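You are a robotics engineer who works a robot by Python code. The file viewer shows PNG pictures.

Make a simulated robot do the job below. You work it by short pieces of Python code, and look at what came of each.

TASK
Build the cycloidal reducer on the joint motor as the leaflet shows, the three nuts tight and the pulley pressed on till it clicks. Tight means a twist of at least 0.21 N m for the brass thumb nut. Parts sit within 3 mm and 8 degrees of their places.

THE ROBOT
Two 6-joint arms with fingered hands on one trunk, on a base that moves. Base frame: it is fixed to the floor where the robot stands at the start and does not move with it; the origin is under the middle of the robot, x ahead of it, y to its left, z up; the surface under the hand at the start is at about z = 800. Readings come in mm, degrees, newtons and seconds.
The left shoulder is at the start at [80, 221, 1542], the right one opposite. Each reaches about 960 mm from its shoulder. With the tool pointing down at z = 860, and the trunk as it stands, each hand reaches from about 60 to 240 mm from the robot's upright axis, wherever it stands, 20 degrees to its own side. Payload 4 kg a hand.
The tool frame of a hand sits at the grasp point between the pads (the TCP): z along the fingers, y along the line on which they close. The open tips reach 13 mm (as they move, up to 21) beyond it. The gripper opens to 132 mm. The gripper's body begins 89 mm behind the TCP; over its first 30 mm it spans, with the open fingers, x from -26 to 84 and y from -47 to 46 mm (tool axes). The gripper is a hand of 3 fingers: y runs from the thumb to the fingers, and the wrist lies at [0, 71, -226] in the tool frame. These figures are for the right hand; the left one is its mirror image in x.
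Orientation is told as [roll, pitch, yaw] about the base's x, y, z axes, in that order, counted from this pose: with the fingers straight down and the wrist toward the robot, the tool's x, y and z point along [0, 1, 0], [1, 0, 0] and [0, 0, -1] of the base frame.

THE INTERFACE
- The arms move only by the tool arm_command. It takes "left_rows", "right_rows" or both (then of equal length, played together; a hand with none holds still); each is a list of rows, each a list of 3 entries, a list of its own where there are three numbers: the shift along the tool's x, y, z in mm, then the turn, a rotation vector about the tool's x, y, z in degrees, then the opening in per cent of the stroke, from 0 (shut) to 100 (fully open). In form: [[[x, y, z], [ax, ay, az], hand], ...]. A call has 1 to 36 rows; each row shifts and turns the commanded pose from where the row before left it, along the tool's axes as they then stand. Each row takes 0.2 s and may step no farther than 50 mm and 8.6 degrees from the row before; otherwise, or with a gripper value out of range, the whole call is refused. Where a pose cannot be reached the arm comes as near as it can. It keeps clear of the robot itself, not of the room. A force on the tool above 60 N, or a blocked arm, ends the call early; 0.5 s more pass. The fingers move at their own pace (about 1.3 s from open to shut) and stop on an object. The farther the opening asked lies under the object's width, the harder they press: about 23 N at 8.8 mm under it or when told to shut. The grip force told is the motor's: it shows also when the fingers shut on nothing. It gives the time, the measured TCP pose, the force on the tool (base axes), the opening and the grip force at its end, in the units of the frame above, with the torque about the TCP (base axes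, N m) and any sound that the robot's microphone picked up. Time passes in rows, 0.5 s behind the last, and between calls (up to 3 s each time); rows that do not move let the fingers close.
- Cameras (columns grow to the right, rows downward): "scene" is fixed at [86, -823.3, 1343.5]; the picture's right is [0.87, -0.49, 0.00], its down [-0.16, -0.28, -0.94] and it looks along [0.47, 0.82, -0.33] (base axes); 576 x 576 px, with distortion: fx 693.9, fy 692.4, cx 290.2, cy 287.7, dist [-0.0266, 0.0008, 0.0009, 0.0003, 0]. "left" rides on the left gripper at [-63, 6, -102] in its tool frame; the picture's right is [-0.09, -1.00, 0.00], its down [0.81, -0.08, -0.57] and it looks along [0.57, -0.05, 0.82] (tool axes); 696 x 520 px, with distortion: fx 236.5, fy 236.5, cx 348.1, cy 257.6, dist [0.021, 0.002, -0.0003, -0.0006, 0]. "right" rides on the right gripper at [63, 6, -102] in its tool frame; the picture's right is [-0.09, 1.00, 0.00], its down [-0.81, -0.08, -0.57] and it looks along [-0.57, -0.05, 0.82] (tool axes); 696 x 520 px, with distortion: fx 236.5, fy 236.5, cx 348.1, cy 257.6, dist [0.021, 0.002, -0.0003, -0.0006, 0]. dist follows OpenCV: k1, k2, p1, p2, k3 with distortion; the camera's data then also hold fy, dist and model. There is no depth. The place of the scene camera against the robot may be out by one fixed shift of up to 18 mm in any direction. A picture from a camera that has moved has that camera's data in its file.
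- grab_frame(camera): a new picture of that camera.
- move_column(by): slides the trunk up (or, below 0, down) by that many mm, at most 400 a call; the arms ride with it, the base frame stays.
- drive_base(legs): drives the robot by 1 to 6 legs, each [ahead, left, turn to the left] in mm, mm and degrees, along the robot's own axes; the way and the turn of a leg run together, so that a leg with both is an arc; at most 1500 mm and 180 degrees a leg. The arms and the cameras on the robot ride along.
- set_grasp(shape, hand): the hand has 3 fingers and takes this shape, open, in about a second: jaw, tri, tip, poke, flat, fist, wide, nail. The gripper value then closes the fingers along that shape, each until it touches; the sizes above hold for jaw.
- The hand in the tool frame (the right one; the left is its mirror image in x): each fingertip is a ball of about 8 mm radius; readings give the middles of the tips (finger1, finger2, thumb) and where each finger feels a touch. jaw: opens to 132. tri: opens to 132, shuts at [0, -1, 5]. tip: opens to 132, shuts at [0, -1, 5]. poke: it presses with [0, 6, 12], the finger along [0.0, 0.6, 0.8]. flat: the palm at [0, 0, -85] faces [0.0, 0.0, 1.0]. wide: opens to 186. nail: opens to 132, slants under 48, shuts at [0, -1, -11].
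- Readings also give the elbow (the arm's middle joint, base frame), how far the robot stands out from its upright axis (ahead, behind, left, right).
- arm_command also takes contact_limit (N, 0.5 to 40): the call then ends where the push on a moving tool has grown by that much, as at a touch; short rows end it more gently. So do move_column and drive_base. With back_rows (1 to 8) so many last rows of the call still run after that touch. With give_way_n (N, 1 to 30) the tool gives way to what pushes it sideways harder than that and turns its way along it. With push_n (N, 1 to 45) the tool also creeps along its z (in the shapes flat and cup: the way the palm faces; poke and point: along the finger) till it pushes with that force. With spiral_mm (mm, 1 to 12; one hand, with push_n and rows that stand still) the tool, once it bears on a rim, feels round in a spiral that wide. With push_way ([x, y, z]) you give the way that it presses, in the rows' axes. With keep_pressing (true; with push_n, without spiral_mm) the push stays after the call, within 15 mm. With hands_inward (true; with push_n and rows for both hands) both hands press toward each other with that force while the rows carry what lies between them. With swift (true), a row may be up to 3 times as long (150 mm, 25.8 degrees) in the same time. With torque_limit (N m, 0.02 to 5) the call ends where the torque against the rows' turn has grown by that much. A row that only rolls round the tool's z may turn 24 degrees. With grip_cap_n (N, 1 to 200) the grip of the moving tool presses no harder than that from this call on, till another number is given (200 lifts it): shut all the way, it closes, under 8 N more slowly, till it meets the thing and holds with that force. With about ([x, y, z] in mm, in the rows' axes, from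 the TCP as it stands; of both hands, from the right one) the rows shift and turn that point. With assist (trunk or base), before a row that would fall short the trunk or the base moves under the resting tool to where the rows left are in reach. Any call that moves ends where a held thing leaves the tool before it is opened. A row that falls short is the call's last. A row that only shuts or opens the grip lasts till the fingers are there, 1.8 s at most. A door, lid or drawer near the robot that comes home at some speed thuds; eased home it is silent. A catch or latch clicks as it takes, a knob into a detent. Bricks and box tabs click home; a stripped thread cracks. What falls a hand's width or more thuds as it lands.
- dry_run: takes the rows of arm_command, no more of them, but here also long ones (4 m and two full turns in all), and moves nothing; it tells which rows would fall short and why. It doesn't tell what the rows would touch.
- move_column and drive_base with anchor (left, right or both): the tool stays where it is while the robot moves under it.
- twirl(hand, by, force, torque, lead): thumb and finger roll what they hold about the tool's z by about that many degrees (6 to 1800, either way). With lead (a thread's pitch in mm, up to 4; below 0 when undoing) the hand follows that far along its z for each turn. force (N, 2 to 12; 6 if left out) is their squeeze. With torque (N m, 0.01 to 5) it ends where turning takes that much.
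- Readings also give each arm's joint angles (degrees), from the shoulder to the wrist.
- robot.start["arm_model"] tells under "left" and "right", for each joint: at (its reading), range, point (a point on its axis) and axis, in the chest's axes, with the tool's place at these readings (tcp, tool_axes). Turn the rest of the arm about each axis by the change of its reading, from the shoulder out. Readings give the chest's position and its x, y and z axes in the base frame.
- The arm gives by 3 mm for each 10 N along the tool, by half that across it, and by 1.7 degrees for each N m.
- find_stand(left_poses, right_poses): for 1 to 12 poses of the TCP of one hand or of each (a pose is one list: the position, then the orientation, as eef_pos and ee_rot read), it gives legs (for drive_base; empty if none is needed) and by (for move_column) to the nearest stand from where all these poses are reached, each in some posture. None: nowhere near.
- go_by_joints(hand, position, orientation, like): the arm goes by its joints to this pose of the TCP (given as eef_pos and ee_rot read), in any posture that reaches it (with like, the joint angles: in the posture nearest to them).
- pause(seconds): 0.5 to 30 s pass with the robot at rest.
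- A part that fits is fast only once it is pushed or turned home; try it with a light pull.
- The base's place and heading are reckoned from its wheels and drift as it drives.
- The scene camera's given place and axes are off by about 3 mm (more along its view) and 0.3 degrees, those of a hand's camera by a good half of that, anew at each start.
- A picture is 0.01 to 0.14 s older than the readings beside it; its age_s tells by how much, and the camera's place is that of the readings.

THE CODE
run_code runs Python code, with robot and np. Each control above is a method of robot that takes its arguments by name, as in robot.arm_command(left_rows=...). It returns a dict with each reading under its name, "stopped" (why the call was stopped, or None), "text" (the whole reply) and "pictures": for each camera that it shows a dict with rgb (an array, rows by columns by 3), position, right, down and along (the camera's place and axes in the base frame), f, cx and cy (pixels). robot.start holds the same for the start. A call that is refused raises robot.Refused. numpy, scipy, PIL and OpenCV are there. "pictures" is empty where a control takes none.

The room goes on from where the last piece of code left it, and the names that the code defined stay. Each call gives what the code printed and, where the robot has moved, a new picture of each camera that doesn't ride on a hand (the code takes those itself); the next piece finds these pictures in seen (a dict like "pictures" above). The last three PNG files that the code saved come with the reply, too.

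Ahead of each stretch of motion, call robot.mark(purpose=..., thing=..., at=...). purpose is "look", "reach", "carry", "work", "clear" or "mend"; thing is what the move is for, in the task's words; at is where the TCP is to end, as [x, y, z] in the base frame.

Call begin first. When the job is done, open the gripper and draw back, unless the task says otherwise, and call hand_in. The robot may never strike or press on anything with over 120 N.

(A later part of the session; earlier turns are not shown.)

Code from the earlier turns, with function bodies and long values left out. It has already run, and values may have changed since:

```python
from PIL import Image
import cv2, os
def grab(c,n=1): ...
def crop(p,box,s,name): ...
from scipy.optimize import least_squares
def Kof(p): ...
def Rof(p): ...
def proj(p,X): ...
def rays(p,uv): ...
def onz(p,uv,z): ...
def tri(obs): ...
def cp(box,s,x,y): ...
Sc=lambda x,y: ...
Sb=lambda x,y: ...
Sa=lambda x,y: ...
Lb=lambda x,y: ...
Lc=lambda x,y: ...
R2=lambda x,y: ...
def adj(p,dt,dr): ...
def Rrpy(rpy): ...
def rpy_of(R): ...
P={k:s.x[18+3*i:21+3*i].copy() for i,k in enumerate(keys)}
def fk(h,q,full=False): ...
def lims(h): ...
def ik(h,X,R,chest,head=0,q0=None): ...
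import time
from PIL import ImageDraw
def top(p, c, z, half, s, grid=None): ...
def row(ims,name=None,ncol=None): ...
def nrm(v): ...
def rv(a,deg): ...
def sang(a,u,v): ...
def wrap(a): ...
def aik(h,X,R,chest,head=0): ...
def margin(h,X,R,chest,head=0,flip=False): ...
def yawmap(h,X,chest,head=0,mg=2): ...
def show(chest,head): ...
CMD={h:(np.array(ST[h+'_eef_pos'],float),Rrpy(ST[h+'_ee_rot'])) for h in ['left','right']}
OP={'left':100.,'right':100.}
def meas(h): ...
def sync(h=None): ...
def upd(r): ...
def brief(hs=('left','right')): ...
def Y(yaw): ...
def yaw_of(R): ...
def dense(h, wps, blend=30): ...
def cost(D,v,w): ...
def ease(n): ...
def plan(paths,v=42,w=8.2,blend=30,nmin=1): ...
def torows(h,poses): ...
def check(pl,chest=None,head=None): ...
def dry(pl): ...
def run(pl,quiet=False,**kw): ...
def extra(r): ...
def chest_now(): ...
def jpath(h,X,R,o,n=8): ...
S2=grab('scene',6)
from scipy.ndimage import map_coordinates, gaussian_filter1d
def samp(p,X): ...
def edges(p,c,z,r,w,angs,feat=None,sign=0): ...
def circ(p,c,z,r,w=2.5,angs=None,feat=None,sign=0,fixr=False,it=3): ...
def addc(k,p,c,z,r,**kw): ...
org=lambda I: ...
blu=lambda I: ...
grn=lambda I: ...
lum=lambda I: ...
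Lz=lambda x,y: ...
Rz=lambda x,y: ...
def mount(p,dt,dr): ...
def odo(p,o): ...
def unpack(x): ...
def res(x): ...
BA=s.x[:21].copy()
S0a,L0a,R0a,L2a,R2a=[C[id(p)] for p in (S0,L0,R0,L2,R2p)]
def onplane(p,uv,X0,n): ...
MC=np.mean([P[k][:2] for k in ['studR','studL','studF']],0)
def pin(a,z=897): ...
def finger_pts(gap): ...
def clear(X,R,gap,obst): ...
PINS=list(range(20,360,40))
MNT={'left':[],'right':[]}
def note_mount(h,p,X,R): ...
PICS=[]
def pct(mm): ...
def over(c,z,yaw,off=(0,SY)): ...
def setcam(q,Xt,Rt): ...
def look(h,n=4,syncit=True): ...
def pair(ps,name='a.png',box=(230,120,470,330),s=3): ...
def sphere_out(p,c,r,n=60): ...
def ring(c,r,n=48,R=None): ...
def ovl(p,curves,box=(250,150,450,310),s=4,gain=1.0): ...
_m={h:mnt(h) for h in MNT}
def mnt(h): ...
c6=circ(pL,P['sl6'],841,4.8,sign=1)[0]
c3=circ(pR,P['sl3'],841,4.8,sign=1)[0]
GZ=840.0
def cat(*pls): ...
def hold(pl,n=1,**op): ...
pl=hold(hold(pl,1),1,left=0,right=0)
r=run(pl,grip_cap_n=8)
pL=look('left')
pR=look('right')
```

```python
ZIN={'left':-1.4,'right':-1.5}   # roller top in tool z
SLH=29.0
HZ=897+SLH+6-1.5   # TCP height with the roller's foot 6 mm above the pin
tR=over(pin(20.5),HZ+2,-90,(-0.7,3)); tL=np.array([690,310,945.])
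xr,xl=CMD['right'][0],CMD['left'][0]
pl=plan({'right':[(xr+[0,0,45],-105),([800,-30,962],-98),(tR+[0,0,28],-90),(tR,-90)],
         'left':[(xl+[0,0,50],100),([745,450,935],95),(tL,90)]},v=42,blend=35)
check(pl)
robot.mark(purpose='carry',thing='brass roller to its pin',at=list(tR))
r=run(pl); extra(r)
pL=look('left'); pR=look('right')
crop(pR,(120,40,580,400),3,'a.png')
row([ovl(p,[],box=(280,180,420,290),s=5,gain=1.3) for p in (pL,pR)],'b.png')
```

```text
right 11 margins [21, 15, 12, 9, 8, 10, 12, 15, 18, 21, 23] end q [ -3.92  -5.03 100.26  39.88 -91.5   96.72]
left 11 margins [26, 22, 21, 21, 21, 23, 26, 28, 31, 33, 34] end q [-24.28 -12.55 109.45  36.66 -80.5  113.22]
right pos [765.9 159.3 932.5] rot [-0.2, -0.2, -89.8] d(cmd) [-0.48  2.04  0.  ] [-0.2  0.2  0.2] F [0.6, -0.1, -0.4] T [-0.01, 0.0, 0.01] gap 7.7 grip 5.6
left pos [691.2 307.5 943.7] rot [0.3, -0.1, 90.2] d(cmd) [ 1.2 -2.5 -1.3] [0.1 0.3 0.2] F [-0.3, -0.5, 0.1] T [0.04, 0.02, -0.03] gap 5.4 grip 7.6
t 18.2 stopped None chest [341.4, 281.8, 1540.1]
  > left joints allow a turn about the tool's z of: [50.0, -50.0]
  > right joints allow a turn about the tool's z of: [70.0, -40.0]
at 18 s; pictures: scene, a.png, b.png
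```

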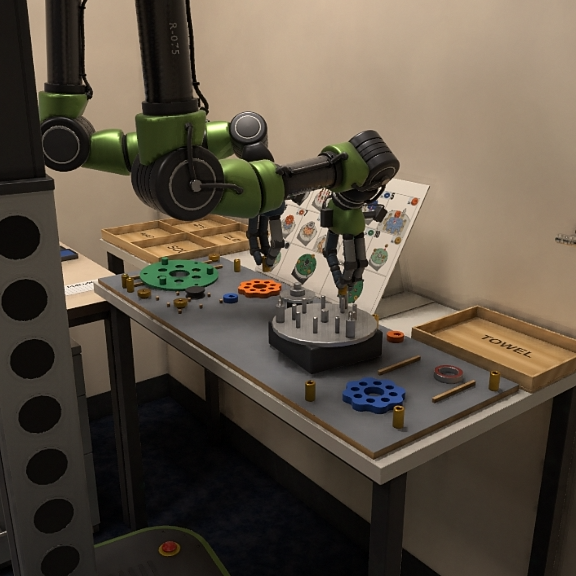

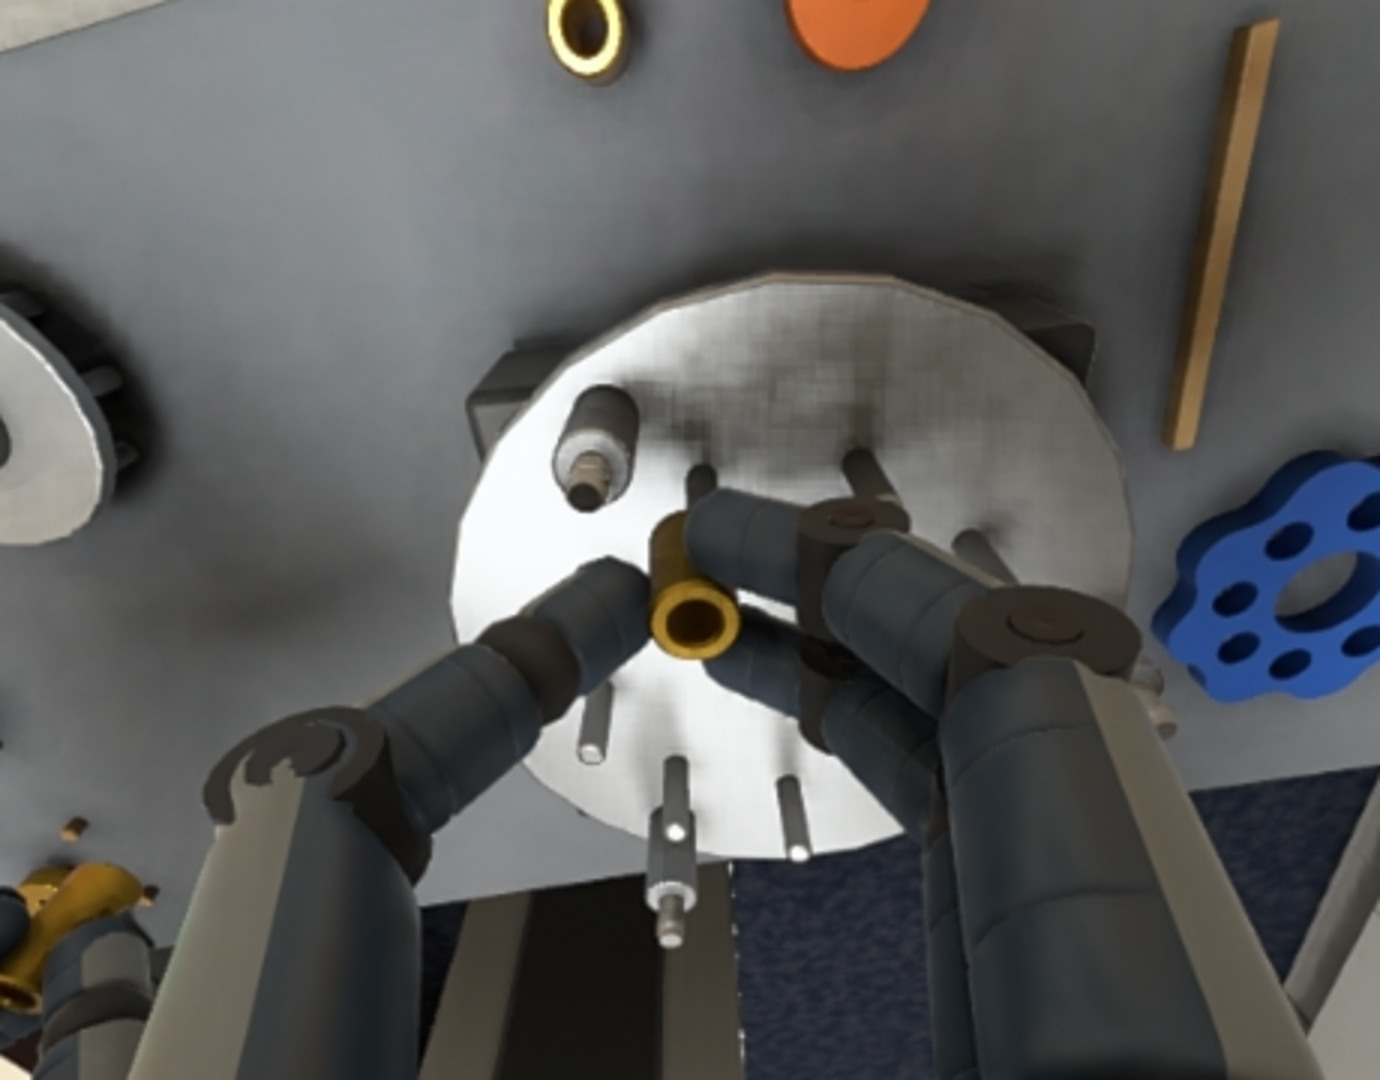

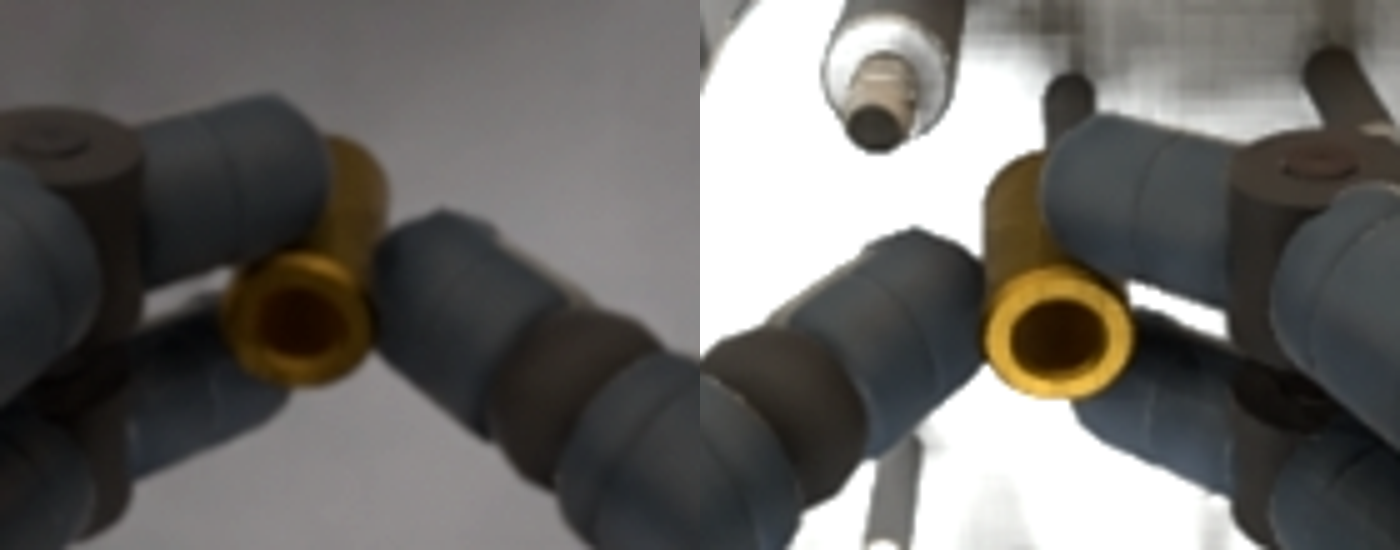

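```python
def cyl_curves(p,B,T_,r,parts='stb',step=1.2):
    B=np.array(B,float);T_=np.array(T_,float); ax=nrm(T_-B); L=np.linalg.norm(T_-B)
    v=p['position']-B; v=v-ax*(v@ax); D=np.linalg.norm(v); e1=v/D; e2=np.cross(ax,e1); a0=np.arccos(min(.999,r/D))
    Pn=[];Tn=[]
    def arc(c,t0,t1,n):
        t=np.linspace(t0,t1,n); Pn.append(c+r*(np.outer(np.cos(t),e1)+np.outer(np.sin(t),e2))); Tn.append(np.outer(-np.sin(t),e1)+np.outer(np.cos(t),e2))
    na=max(7,int(round(r))*2+1)
    if 's' in parts:
        for sg in (1,-1):
            u=np.linspace(.08,.92,10); Pn.append(B+np.outer(u*L,ax)+r*(np.cos(a0)*e1+sg*np.sin(a0)*e2)); Tn.append(np.tile(ax*sg,(10,1)))
    if 'b' in parts: arc(B,-a0*.9,a0*.9,na)
    if 't' in parts: arc(T_,a0*1.05,2*np.pi-a0*1.05,na)
    if 'n' in parts: arc(T_,-a0*.9,a0*.9,na)
    return np.vstack(Pn),np.vstack(Tn)
def circ_curve(c,r,n=24,R=None,t0=0,t1=360):
    t=np.radians(np.linspace(t0,t1,n,endpoint=(t1-t0)<360)); R=np.eye(3) if R is None else R
    return np.array(c)+np.c_[r*np.cos(t),r*np.sin(t),0*t]@R.T,np.c_[-np.sin(t),np.cos(t),0*t]@R.T
def hand_spheres(p):
    out=[]
    for i,t in enumerate(p['tips']):
        sg=-1 if i==2 else 1; y=abs(t[1]); x=0 if i==2 else 12*np.sign(t[0])
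        k1=np.interp(y,[10,28,74],[25,39,74]); k2=np.interp(y,[10,28,74],[42,48,58])
        ks=[(y,t[2],8.3),(k1,-11,10),(k2,-43,13),(32,-85,15)]
        for a,b in zip(ks[:-1],ks[1:]):
            for u in np.linspace(0,1,8):
                k=np.array(a)*(1-u)+np.array(b)*u; out.append([*(p['X']+p['R']@[x,sg*k[0],k[1]]),k[2]])
    return np.array(out)
def visible(p,X,cyls=(),hand=True,mg=1.0):
    o=p['position']; d=X-o; D=np.linalg.norm(d,axis=1); d=d/D[:,None]; ok=np.ones(len(X),bool)
    if hand and 'tips' in p:
        H=hand_spheres(p); c=H[:,:3]-o; t=d@c.T; dd=np.sqrt(np.maximum((c*c).sum(1)[None]-t*t,0))
        ok&=~((dd<H[:,3]+mg)&(t<D[:,None])).any(1)
    for (x,y,z0,z1,r) in cyls:
        za=np.maximum(z0,X[:,2]+0.3); m=za<z1
        A=o[:2]+d[:,:2]*((za-o[2])/d[:,2])[:,None]; Bq=o[:2]+d[:,:2]*((z1-o[2])/d[:,2])[:,None]
        e=Bq-A; u=np.clip(((np.array([x,y])-A)*e).sum(1)/((e*e).sum(1)+1e-9),0,1); dist=np.linalg.norm(A+e*u[:,None]-[x,y],axis=1)
        own=(np.abs(np.hypot(X[:,0]-x,X[:,1]-y)-r)<.3)&(X[:,2]>z0-.2)
        ok&=~(m&(dist<r+.8)&~own)
    uv=proj(p,X); h,w=p['rgb'].shape[:2]
    return ok&(uv[:,0]>4)&(uv[:,0]<w-5)&(uv[:,1]>4)&(uv[:,1]<(430 if 'tips' in p else h-5))&(d@p['along']>.2)
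def img(p):
    if 'g' not in p: p['g']=np.sqrt(np.maximum(p['f32'] if 'f32' in p else p['rgb'].astype(np.float32),0))*16 if False else (p['f32'] if 'f32' in p else p['rgb'].astype(np.float32))
    return p['g']
def search(p,X,Tn,w,thr=4):
    uv=proj(p,X); t=proj(p,X+.1*Tn)-uv; t/=np.linalg.norm(t,axis=1)[:,None]+1e-12; n=np.c_[t[:,1],-t[:,0]]
    s=np.arange(-w-1.5,w+1.51,.125); Q=uv[:,None]+n[:,None]*s[None,:,None]
    I=cv2.remap(img(p),Q[...,0].astype(np.float32),Q[...,1].astype(np.float32),cv2.INTER_CUBIC)
    g=np.linalg.norm(gaussian_filter1d(I,4,axis=1,order=1,mode='nearest'),axis=-1)*8
    loc=(g[:,1:-1]>=g[:,:-2])&(g[:,1:-1]>g[:,2:])&(np.abs(s[1:-1])<=w)
    sc=np.where(loc,np.sqrt(g[:,1:-1])*np.exp(-.5*(s[1:-1]/w)**2),0); i=sc.argmax(1)+1; st=g[np.arange(len(X)),i]
    ok=(sc.max(1)>0)&(st>thr)
    return uv+n*s[i][:,None],n,np.where(ok,np.clip(st/15,.3,1),0)
def efit(views,x0,sig,ws=(4,2.5,1.5,1.5),thr=4):
    # views: list of (p, model(x)->(X,T), vis(x,X)->mask)
    x0=np.array(x0,float); x=x0.copy(); sig=np.array(sig,float)
    for w in ws:
        D=[]
        for p,m,vis in views:
            X,Tn=m(x); ok=vis(x,X); q,n,wt=search(p,X[ok],Tn[ok],w,thr); D.append((ok,q,n,wt))
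        def f(y):
            r=[((proj(p,m(y)[0][ok])-q)*n).sum(1)*wt/.4 for (p,m,vis),(ok,q,n,wt) in zip(views,D)]
            return np.concatenate(r)
        for it in range(3):
            r=f(x); W=1/np.sqrt(1+(r/(w*.7))**2)
            s=least_squares(lambda y:np.r_[f(y)*W,(y-x0)/sig],x,method='lm',max_nfev=60); x=s.x
    r=f(x); wt=np.concatenate([d[3] for d in D]); cov=np.linalg.inv(s.jac.T@s.jac)
    return x,dict(n=int((wt>0).sum()),med=round(float(np.median(np.abs(r[wt>0]))*.4),2),sd=np.sqrt(np.diag(cov)),D=D)
DIM=dict(zp=870.,pr=3.85,pt=897.,PR=55.,SR=79.,sr=7.7,st=901.,tr=3.6,tt=913.7,slr=8.0,slt=899.)
MOT=np.array([MC[0],MC[1],0,0.5])   # x,y,dz,angle
FILLED=set()
def mcyls(x,d=None):
    d=d or DIM; out=[]
    for a in PINS:
        t=np.radians(a+x[3]); c=(x[0]+d['PR']*np.cos(t),x[1]+d['PR']*np.sin(t))
        out.append((*c,d['zp']+x[2],(d['slt'] if a in FILLED else d['pt'])+x[2],d['slr'] if a in FILLED else d['pr'],'' if a in FILLED else 'stb'))
    for a in (30,150,270):
        t=np.radians(a+x[3]); c=(x[0]+d['SR']*np.cos(t),x[1]+d['SR']*np.sin(t))
        out.append((*c,d['zp']+x[2],d['st']+x[2],d['sr'],'stb')); out.append((*c,d['st']+x[2],d['tt']+x[2],d['tr'],'st'))
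    return out
def mmodel(p,x,d=None):
    cs=[cyl_curves(p,(c[0],c[1],c[2]),(c[0],c[1],c[3]),c[4],c[5]) for c in mcyls(x,d) if c[5]]
    return np.vstack([c[0] for c in cs]),np.vstack([c[1] for c in cs])
def mvis(p,x,X,held=(),d=None): return visible(p,X,[c[:5] for c in mcyls(x,d)]+[(x[0],x[1],870,891.5,7)]+list(held))
def showfit(p,X,ok,box,s,gain=1.): return ovl(p,[(X[ok],(255,0,0))],box=box,s=s,gain=gain)
sc=pR['X']+pR['R']@[-0.7,3,0]; held=[(sc[0],sc[1],sc[2]-28,sc[2]+2,9)]
names=['zp','pr','PR','SR','sr','st','tr','tt']
def dd(y): return {**DIM,**dict(zip(names,y[8:]))}
S2a=dict(S0a); S2a['rgb']=S2['rgb']; S2a['f32']=S2['f32']
views=[(pR,lambda y:mmodel(pR,y[:4],dd(y)),lambda y,X:mvis(pR,y[:4],X,held,dd(y))),(L0a,lambda y:mmodel(L0a,y[4:8],dd(y)),lambda y,X:mvis(L0a,y[4:8],X,(),dd(y)))]
y,inf=efit(views,[*MOT,*MOT]+[DIM[k] for k in names],[3,3,1,1,3,3,1,1]+[1.5]*len(names)); print(y[:8],{k:round(v,2) for k,v in dd(y).items()},inf['n'],inf['med'],inf['sd'])
showfit(pR,mmodel(pR,y[:4],dd(y))[0],inf['D'][0][0],(270,140,520,370),5).save('a.png')
showfit(L0a,mmodel(L0a,y[4:8],dd(y))[0],inf['D'][1][0],(350,0,620,170),5).save('b.png')
```

```text
Traceback (most recent call last):
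  File "code26", line 91, in <module>
    y,inf=efit(views,[*MOT,*MOT]+[DIM[k] for k in names],[3,3,1,1,3,3,1,1]+[1.5]*len(names)); print(y[:8],{k:round(v,2) for k,v in dd(y).items()},inf['n'],inf['med'],inf['sd'])
          ~~~~^^^^^^^^^^^^^^^^^^^^^^^^^^^^^^^^^^^^^^^^^^^^^^^^^^^^^^^^^^^^^^^^^^^^^^^^^^^^^^
  File "code26", line 66, in efit
    s=least_squares(lambda y:np.r_[f(y)*W,(y-x0)/sig],x,method='lm',max_nfev=60); x=s.x
  File "code26", line 66, in <lambda>
    s=least_squares(lambda y:np.r_[f(y)*W,(y-x0)/sig],x,method='lm',max_nfev=60); x=s.x
                                   ~^^^
  File "code26", line 62, in f
    r=[((proj(p,m(y)[0][ok])-q)*n).sum(1)*wt/.4 for (p,m,vis),(ok,q,n,wt) in zip(views,D)]
                ~~~~~~~^^^^
IndexError: boolean index did not match indexed array along axis 0; size of axis is 585 but size of corresponding boolean axis is 591
at 18 s; pictures: none, as the robot has not moved
```

```python
def cyl_curves(p,B,T_,r,parts='stb',na=9):
    B=np.array(B,float);T_=np.array(T_,float); ax=nrm(T_-B); L=np.linalg.norm(T_-B)
    v=p['position']-B; v=v-ax*(v@ax); D=np.linalg.norm(v); e1=v/D; e2=np.cross(ax,e1); a0=np.arccos(min(.999,r/D))
    Pn=[];Tn=[]
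    def arc(c,t0,t1,n):
        t=np.linspace(t0,t1,n); Pn.append(c+r*(np.outer(np.cos(t),e1)+np.outer(np.sin(t),e2))); Tn.append(np.outer(-np.sin(t),e1)+np.outer(np.cos(t),e2))
    if 's' in parts:
        for sg in (1,-1):
            u=np.linspace(.08,.92,na); Pn.append(B+np.outer(u*L,ax)+r*(np.cos(a0)*e1+sg*np.sin(a0)*e2)); Tn.append(np.tile(ax*sg,(na,1)))
    if 'b' in parts: arc(B,-a0*.9,a0*.9,na)
    if 't' in parts: arc(T_,a0*1.05,2*np.pi-a0*1.05,na)
    if 'n' in parts: arc(T_,-a0*.9,a0*.9,na)
    return np.vstack(Pn),np.vstack(Tn)
t0=time.time()
y,inf=efit(views,[*MOT,*MOT]+[DIM[k] for k in names],[3,3,1,1,3,3,1,1]+[1.5]*len(names)); print(y[:8],{k:round(float(v),2) for k,v in dd(y).items()},inf['n'],inf['med'],inf['sd'],time.time()-t0)
showfit(pR,mmodel(pR,y[:4],dd(y))[0],inf['D'][0][0],(270,140,520,370),5).save('a.png')
showfit(L0a,mmodel(L0a,y[4:8],dd(y))[0],inf['D'][1][0],(350,0,620,170),5).save('b.png')
```

```text
[713.25 135.03  -0.32   0.52 714.46 135.35   0.19   0.48] {'zp': 869.36, 'pr': 3.92, 'pt': 897.0, 'PR': 54.9, 'SR': 78.72, 'sr': 7.86, 'st': 900.07, 'tr': 3.94, 'tt': 912.16, 'slr': 8.0, 'slt': 899.0} 584 0.12 [0.44 0.07 0.52 0.03 0.1  0.1  0.81 0.02 0.22 0.02 0.21 0.3  0.04 0.27 0.03 0.24] 9.73283863067627
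at 18 s; pictures: a.png, b.png
```

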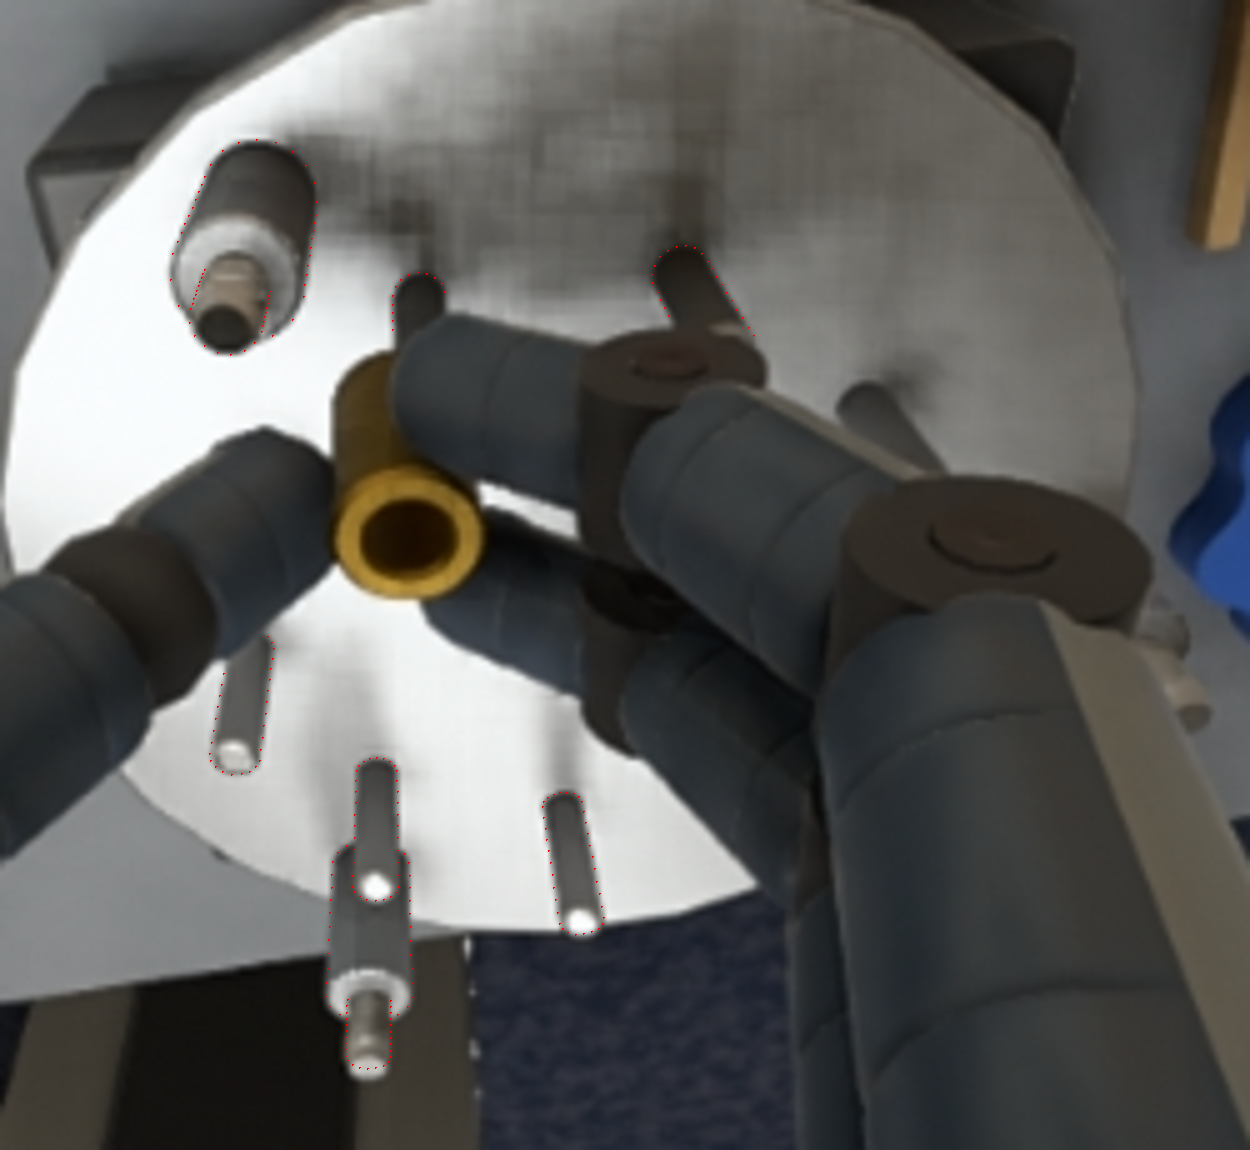

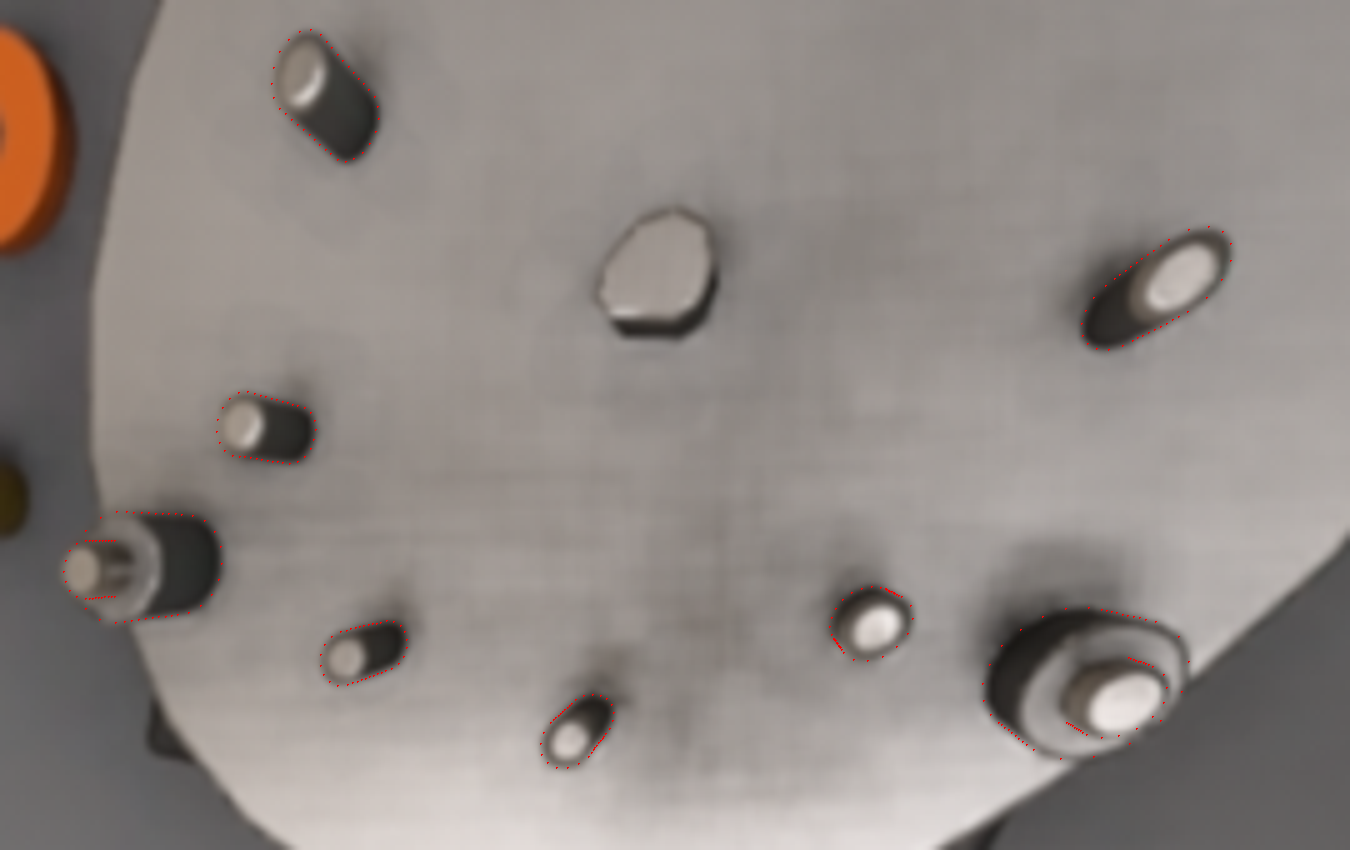

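```python
DIM.update(zp=869.4,pr=3.92,PR=54.9,SR=78.75,sr=7.87,st=900.1,tr=3.94,tt=912.2)
def join(*cs): return np.vstack([c[0] for c in cs]),np.vstack([c[1] for c in cs])
def roller(p,B,T_,ro=7.9,ri=4.95):
    ax=nrm(np.array(T_)-B); e1=nrm(np.cross([0,1,0],ax)); R=np.c_[e1,np.cross(ax,e1),ax]
    return join(cyl_curves(p,B,T_,ro,'stbn',13),circ_curve(T_,ri,24,R))
q=[p for p in PICS if p['h']=='right' and p['t']==12.7][-1]
m=lambda y:roller(q,[y[0],y[1],y[2]],[y[0],y[1],841],y[3],y[4])
y,inf=efit([(q,m,lambda y,X:visible(q,X))],[*c3[:2],812,7.9,4.95],[2,2,3,.5,.5]); print(y,inf['n'],inf['med'],inf['sd'])
ims=[showfit(q,m(y)[0],inf['D'][0][0],(315,190,385,270),7,1.3)]
SLH=841-y[2]
def fit_held(p,z0,x0=(0,3,0,0)):
    def ends(y):
        T_=np.array([y[0],y[1],y[2]]); B=T_+nrm([y[3],y[4],SLH])*SLH; return B,T_
    def m(y):
        B,T_=ends(y); return roller(p,p['X']+p['R']@B,p['X']+p['R']@T_)
    y,inf=efit([(p,m,lambda y,X:visible(p,X,mg=0.))],[x0[0],x0[1],z0,x0[2],x0[3]],[1,3,.5,3,3],ws=(5,3,2,1.5))
    B,T_=ends(y); print(p['h'],'roller top',T_,'foot',B,'n',inf['n'],inf['med'],inf['sd'])
    return B,T_,showfit(p,m(y)[0],inf['D'][0][0],(315,190,385,270),7,1.3)
BR,TR,i1=fit_held(pR,-1.7); BL,TL,i2=fit_held(pL,-1.5,(0,4.5,0,-2))
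row(ims+[i1,i2],'a.png')
def fit_motor(p,held=(),x0=None,sig=(3,3,.6,.3)):
    y,inf=efit([(p,lambda y:mmodel(p,y),lambda y,X:mvis(p,y,X,held))],MOT if x0 is None else x0,sig)
    print(p['h'],'motor',y,'n',inf['n'],inf['med'],inf['sd']); return y,inf
yM,inf=fit_motor(pR,held)
def mpin(y,a): t=np.radians(a+y[3]); return np.array([y[0]+DIM['PR']*np.cos(t),y[1]+DIM['PR']*np.sin(t),898+y[2]])
print('foot',pR['X']+pR['R']@BR,'pin',mpin(yM,20))
```

```text
[ 814.12 -136.05  809.55    7.25    4.95] 89 0.19 [0.05 0.04 0.34 0.04 0.05]
right roller top [-1.29  1.95 -1.33] foot [-2.33  0.61 30.07] n 68 0.24 [0.24 0.06 0.37 0.18 0.14]
left roller top [ 0.53  4.62 -1.41] foot [ 1.93  2.35 29.93] n 51 0.3 [0.3  0.09 0.42 0.23 0.16]
right motor [713.24 135.02  -0.35   0.52] n 243 0.12 [0.06 0.03 0.11 0.03]
foot [763.78 157.99 902.26] pin [764.66 154.26 897.65]
at 18 s; pictures: a.png
```

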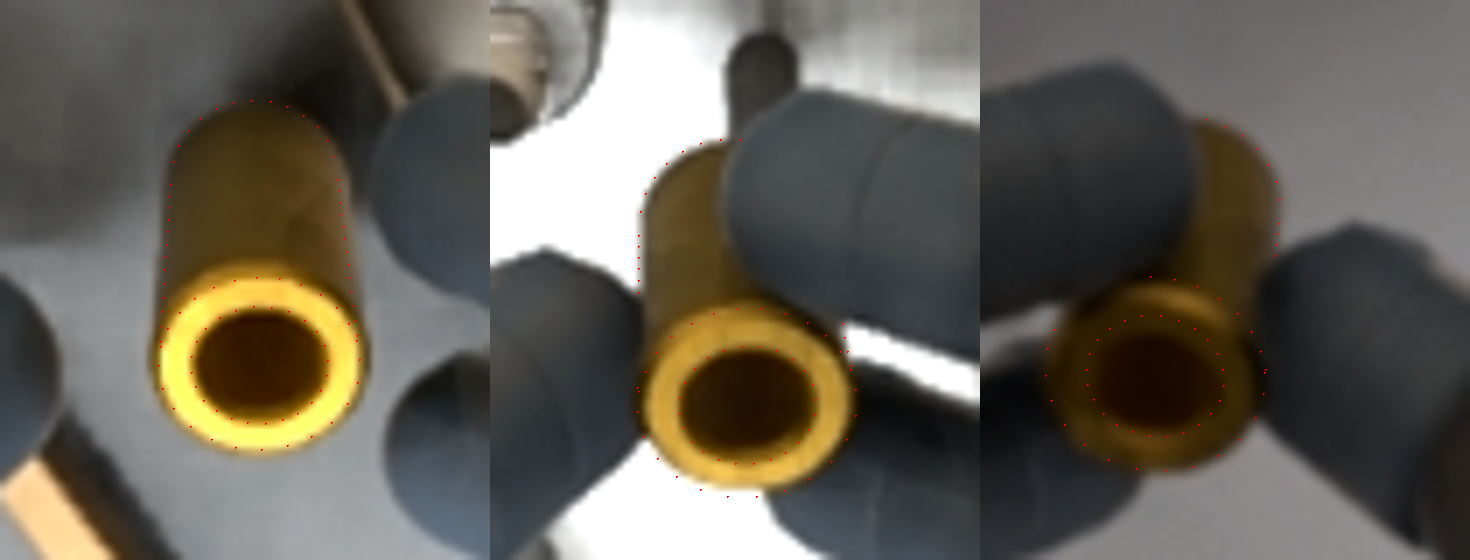

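```python
def roller(p,B,T_,ro=7.9,ri=4.95):
    T_=np.array(T_,float); ax=nrm(T_-B); e1=nrm(np.cross([0,1,0],ax)); R=np.c_[e1,np.cross(ax,e1),ax]
    return join(cyl_curves(p,B,T_-.7*ax,ro,'stb',15),circ_curve(T_,ri,24,R))
y,inf=efit([(q,m,lambda y,X:visible(q,X))],[*c3[:2],812,7.9,4.95],[2,2,3,.5,.5]); print(y,inf['n'],inf['med'],inf['sd'])
ims=[showfit(q,m(y)[0],inf['D'][0][0],(315,190,385,270),7,1.3)]
for qq,c in [([p for p in PICS if p['h']=='left' and p['t']==12.7][-1],c6),([p for p in PICS if p['h']=='left' and p['t']==11.4][-1],P['sl7'])]:
    y2,inf=efit([(qq,lambda y:roller(qq,[y[0],y[1],y[2]],[y[0],y[1],841],y[3],y[4]),lambda y,X:visible(qq,X))],[*c[:2],812,7.9,4.95],[2,2,3,.5,.5]); print(y2,inf['n'],inf['med'],inf['sd'])
SLH=841-y[2]
BR,TR,i1=fit_held(pR,-1.7); BL,TL,i2=fit_held(pL,-1.5,(0,4.5,0,-2))
row(ims+[i1,i2],'a.png')
print('foot',pR['X']+pR['R']@BR,'pin',mpin(yM,20))
```

```text
[ 814.18 -136.09  811.46    7.82    4.95] 84 0.12 [0.06 0.04 0.32 0.04 0.05]
[778.38 547.14 810.57   7.66   4.75] 82 0.13 [0.07 0.05 0.63 0.05 0.06]
[783.34 634.42 813.13   7.64   6.15] 63 0.33 [0.07 0.07 0.76 0.08 0.06]
right roller top [-1.13  1.9  -1.65] foot [-1.26  0.81 27.87] n 59 0.12 [0.24 0.06 0.35 0.17 0.13]
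left roller top [-0.37  4.61 -1.8 ] foot [ 1.01  2.53 27.64] n 45 0.33 [0.29 0.11 0.43 0.21 0.18]
foot [764.86 157.81 904.46] pin [764.66 154.26 897.65]
at 18 s; pictures: a.png
```

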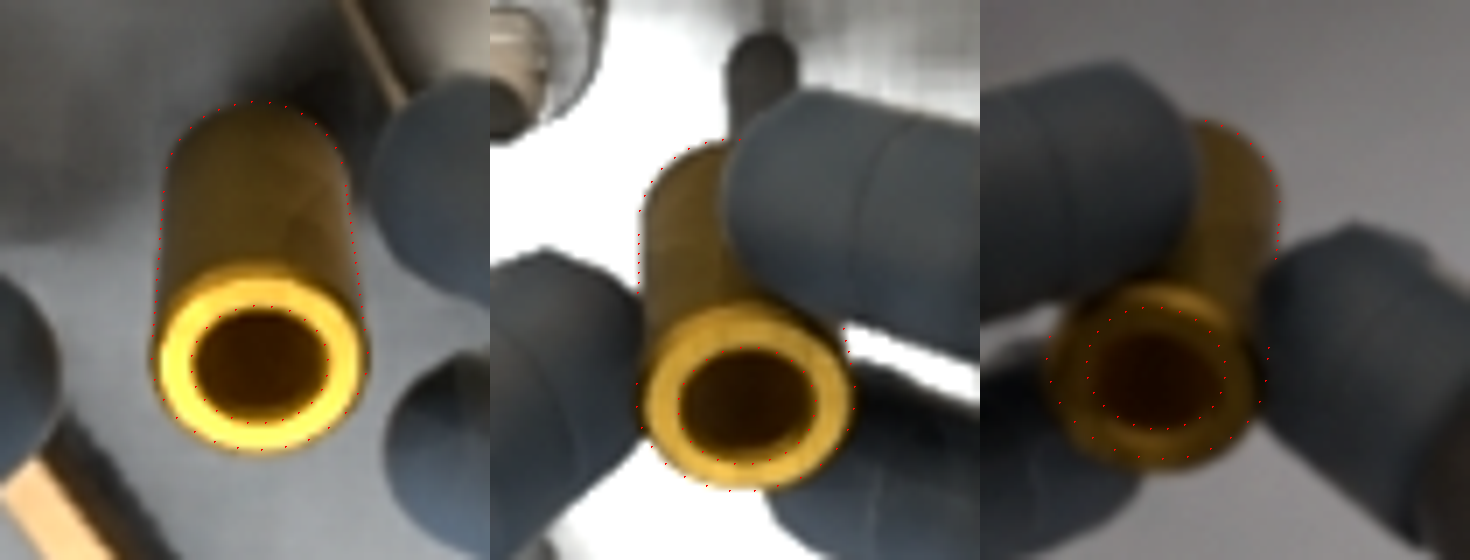

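```python
SLH=29.6
def obst(y,skip=None):
    return [(c[0],c[1],c[3]+1,c[4]) for c,a in zip(mcyls(y),PINS+[0]*6) if a!=skip]+[(y[0],y[1],891.5,7)]
def best_drop(y,a,yaw,T_,need=1.8,gap=16):
    R=Y(yaw); pn=mpin(y,a)
    for drop in np.arange(0.5,16,.5):
        X=np.array([pn[0],pn[1],DIM['zp']+y[2]+SLH+drop])-R@T_
        c=min(clear(X,R,g,obst(y,a)) for g in (7,gap))
        if c>need: break
    return drop,round(c,1)
print([(yw,best_drop(yM,20,yw,TR)) for yw in (-90,-85,-80,-75)])
def insert_path(p,y,a,B,T_,yaw,drop):
    R=Y(yaw); pn=mpin(y,a); zf=DIM['zp']+y[2]+drop; depth=pn[2]-zf
    mid=B+(T_-B)*(depth/2/SLH); mid[2]=B[2]
    return [(pn+[0,0,2.5]-R@B,R),(pn+[0,0,-4]-R@B,R),(np.array([pn[0],pn[1],zf])-R@mid,R)]
drop,c=best_drop(yM,20,-82,TR); print(drop,c)
wp=insert_path(pR,yM,20,BR,TR,-82,drop)
pl=plan({'right':wp},v=5,w=4,blend=2); check(pl)
robot.mark(purpose='carry',thing='brass roller onto its pin',at=list(wp[-1][0]))
r=run(pl,contact_limit=4); extra(r)
pR=look('right'); pair([pR],box=(250,130,470,320),s=5)
```

```text
[(-90, (np.float64(14.0), np.float64(2.1))), (-85, (np.float64(11.0), np.float64(1.9))), (-80, (np.float64(0.5), np.float64(2.6))), (-75, (np.float64(1.0), np.float64(2.0)))]
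0.5 2.0
right 10 margins [22, 20, 19, 19, 20, 20, 21, 22, 22, 22] end q [ -3.72  -3.2   92.47  39.91 -92.2   86.61]
right pos [765.6 155.  897.8] rot [-0.1, 0.3, -82.2] d(cmd) [-0.06 -0.74  0.38] [ 0.28  0.14 -0.2 ] F [0.7, 0.5, -0.4] T [-0.01, -0.02, 0.01] gap 7.3 grip 5.5
t 20.6 stopped None chest [341.3, 282.3, 1540.1]
  > right joints allow a turn about the tool's z of: [70.0, -40.0]
at 21 s; pictures: scene, a.png
```

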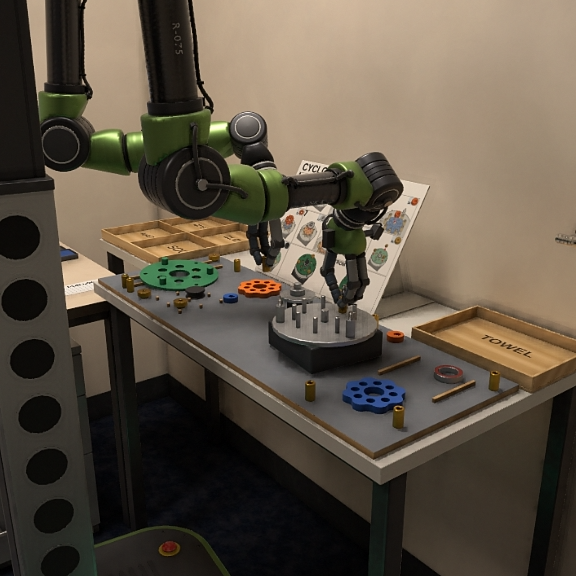

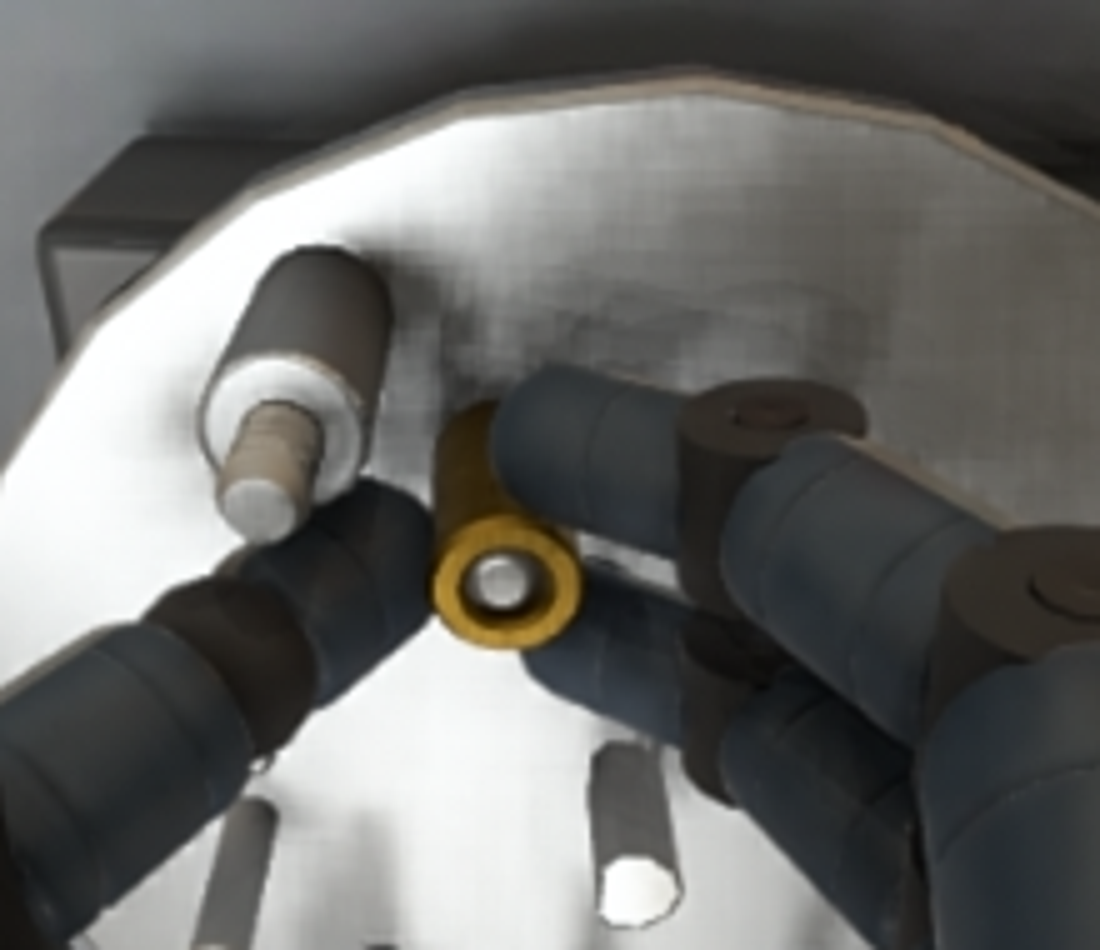

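```python
FILLED.add(20); MOT=np.array([713.6,135.1,0,0.5])
SEAT={'right':(-0.9,3.0),'left':(0,3.6)}
def choose(h,a,T_=(0,3,-1.5),pref=None):
    ch,hd=chest_now(); T_=np.array(T_); best=None; pref=pref or {'right':-110,'left':95}[h]
    for yw in (range(-155,-55,5) if h=='right' else range(30,130,5)):
        X=mpin(MOT,a)-Y(yw)@T_
        if min(margin(h,X+[0,0,dz],Y(yw),ch,hd)[0] for dz in (0,65))<4: continue
        d,c=best_drop(MOT,a,yw,T_); sc=d*2-min(c,5)+abs(yw-pref)*.05
        if best is None or sc<best[0]: best=(sc,yw,d,c)
    return best[1:]
F0=set(FILLED)
for h,a in [('left',140),('right',340),('left',260),('right',300),('left',100),('right',180),('left',60),('right',220)]:
    print(h,a,choose(h,a)); FILLED.add(a)
FILLED.clear(); FILLED.update(F0)
for h,a in [('left',140),('right',260),('left',340),('right',180),('left',100),('right',300),('left',60),('right',220)]:
    print(h,a,choose(h,a)); FILLED.add(a)
FILLED.clear(); FILLED.update(F0)
def hover_pin(h,a,yaw): return over(mpin(MOT,a),898+SLH+6-1.5,yaw,(SEAT[h][0],SEAT[h][1]-1))
def to_pick(h,key,yaw,via=()):
    x=CMD[h][0]; t=over(P[key],866,yaw,SEAT[h]); 
    return [(np.array([x[0],x[1],952]),None,pct(16))]+list(via)+[(np.array([t[0],t[1],905])+.25*np.r_[(x-t)[:2],0],yaw,pct(24)),(t,yaw,pct(24))]
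def to_pin(h,a,yaw,lift=True,via=()):
    x=CMD[h][0]; t=hover_pin(h,a,yaw); d=nrm(np.r_[(x-t)[:2],0]); D=np.linalg.norm((x-t)[:2])
    w=[(x+[0,0,50],None)] if lift else []
    return w+list(via)+[(np.array([t[0],t[1],958])+d*min(130,D*.75),None if False else yaw+.3*wrap(yaw_of(CMD[h][1])-yaw)),(t+[0,0,26],yaw),(t,yaw)]
def pre(pl,**op):
    return {h:[(CMD[h][0],CMD[h][1],op.get(h,OP[h]))]+ps for h,ps in pl.items()}
def mindist(pl):
    return min(np.linalg.norm(a[0]-b[0]) for a,b in zip(pl['left'],pl['right']))
```

```text
left 140 (40, np.float64(0.5), np.float64(3.8))
right 340 (-125, np.float64(0.5), np.float64(5.5))
left 260 (60, np.float64(0.5), np.float64(4.8))
right 300 (-80, np.float64(0.5), np.float64(4.5))
left 100 (95, np.float64(0.5), np.float64(15.6))
right 180 (-145, np.float64(0.5), np.float64(6.2))
left 60 (95, np.float64(0.5), np.float64(6.2))
right 220 (-110, np.float64(0.5), np.float64(8.4))
left 140 (40, np.float64(0.5), np.float64(3.8))
right 260 (-155, np.float64(14.0), np.float64(1.9))
left 340 (90, np.float64(0.5), np.float64(2.4))
right 180 (-145, np.float64(0.5), np.float64(6.2))
left 100 (95, np.float64(0.5), np.float64(15.6))
right 300 (-80, np.float64(0.5), np.float64(4.5))
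left 60 (95, np.float64(0.5), np.float64(6.2))
right 220 (-110, np.float64(0.5), np.float64(8.4))
at 21 s; pictures: none, as the robot has not moved
```

```python
HELD={'left':(BL,TL),'right':None}
def measure_ins(h,a,n=4):
    p=look(h,n); B0,T0=HELD[h]
    B,T_,im=fit_held(p,T0[2],(T0[0],T0[1],B0[0]-T0[0],B0[1]-T0[1])); sc=p['X']+p['R']@((B+T_)/2)
    y,inf=fit_motor(p,[(sc[0],sc[1],sc[2]-15,sc[2]+15,9.5)])
    print('foot-pin',p['X']+p['R']@B-mpin(y,a))
    return p,y,B,T_,im,showfit(p,mmodel(p,y)[0],inf['D'][0][0],(210,130,490,370),3)
def measure_pick(h,key,n=4):
    p=look(h,n); c=P[key]
    m=lambda y:roller(p,[y[0],y[1],811.4],[y[0],y[1],841],7.8,4.9)
    y,inf=efit([(p,m,lambda y,X:visible(p,X,mg=0))],c[:2],[4,4],ws=(6,3,2,1.5)); print(h,key,y,y-c[:2],inf['n'],inf['med'])
    return np.array([*y,841.]),showfit(p,m(y)[0],inf['D'][0][0],(290,160,410,280),4.5,1.3)
pl=plan({'right':to_pick('right','sl4',-115),'left':to_pin('left',140,40,lift=False)},blend=30)
pl=pre(pl,right=pct(16)); check(pl); print(mindist(pl))
robot.mark(purpose='carry',thing='brass roller to its pin (right hand lets go and reaches for the next)',at=list(pl['left'][-1][0]))
r=run(pl); extra(r)
pI,yI,BI,TI,i1,i2=measure_ins('left',140); cP,i3=measure_pick('right','sl4')
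row([i2,i1,i3],'a.png')
```

```text
right 11 margins [22, 19, 16, 17, 18, 20, 23, 26, 28, 30, 31] end q [ 30.69  20.57  56.65  39.93 -83.79  77.8 ]
left 11 margins [34, 32, 28, 23, 19, 16, 13, 14, 14, 16, 17] end q [-43.47   6.24  87.53  40.24 -97.36  87.31]
168.35258606715627
right pos [ 874.7 -121.8  866.8] rot [0.2, -0.2, -114.9] d(cmd) [2.09 2.1  0.8 ] [-0.27 -0.1   0.1 ] F [0.1, -0.1, 0.2] T [-0.01, -0.01, 0.01] gap 24.8 grip 0.0
left pos [668.9 170.5 932.9] rot [-0.2, 0.1, 40.0] d(cmd) [-0.35  2.15  0.8 ] [-0.22 -0.05  0.  ] F [0.8, 0.5, -0.5] T [0.01, 0.01, -0.02] gap 5.8 grip 7.7
t 24.9 stopped None chest [341.0, 281.0, 1540.6]
  > left joints allow a turn about the tool's z of: [30.0, -80.0]
  > right joints allow a turn about the tool's z of: [80.0, -260.0]
left roller top [ 1.    3.88 -2.14] foot [ 1.02  2.82 27.44] n 56 0.15 [0.24 0.06 0.37 0.2  0.15]
left motor [714.09 134.05   1.1    0.52] n 253 0.13 [0.02 0.02 0.08 0.01]
foot-pin [-1.1   4.04  6.95]
right sl4 [ 871.74 -125.91] [1.21 0.33] 77 0.14
at 25 s; pictures: scene
```

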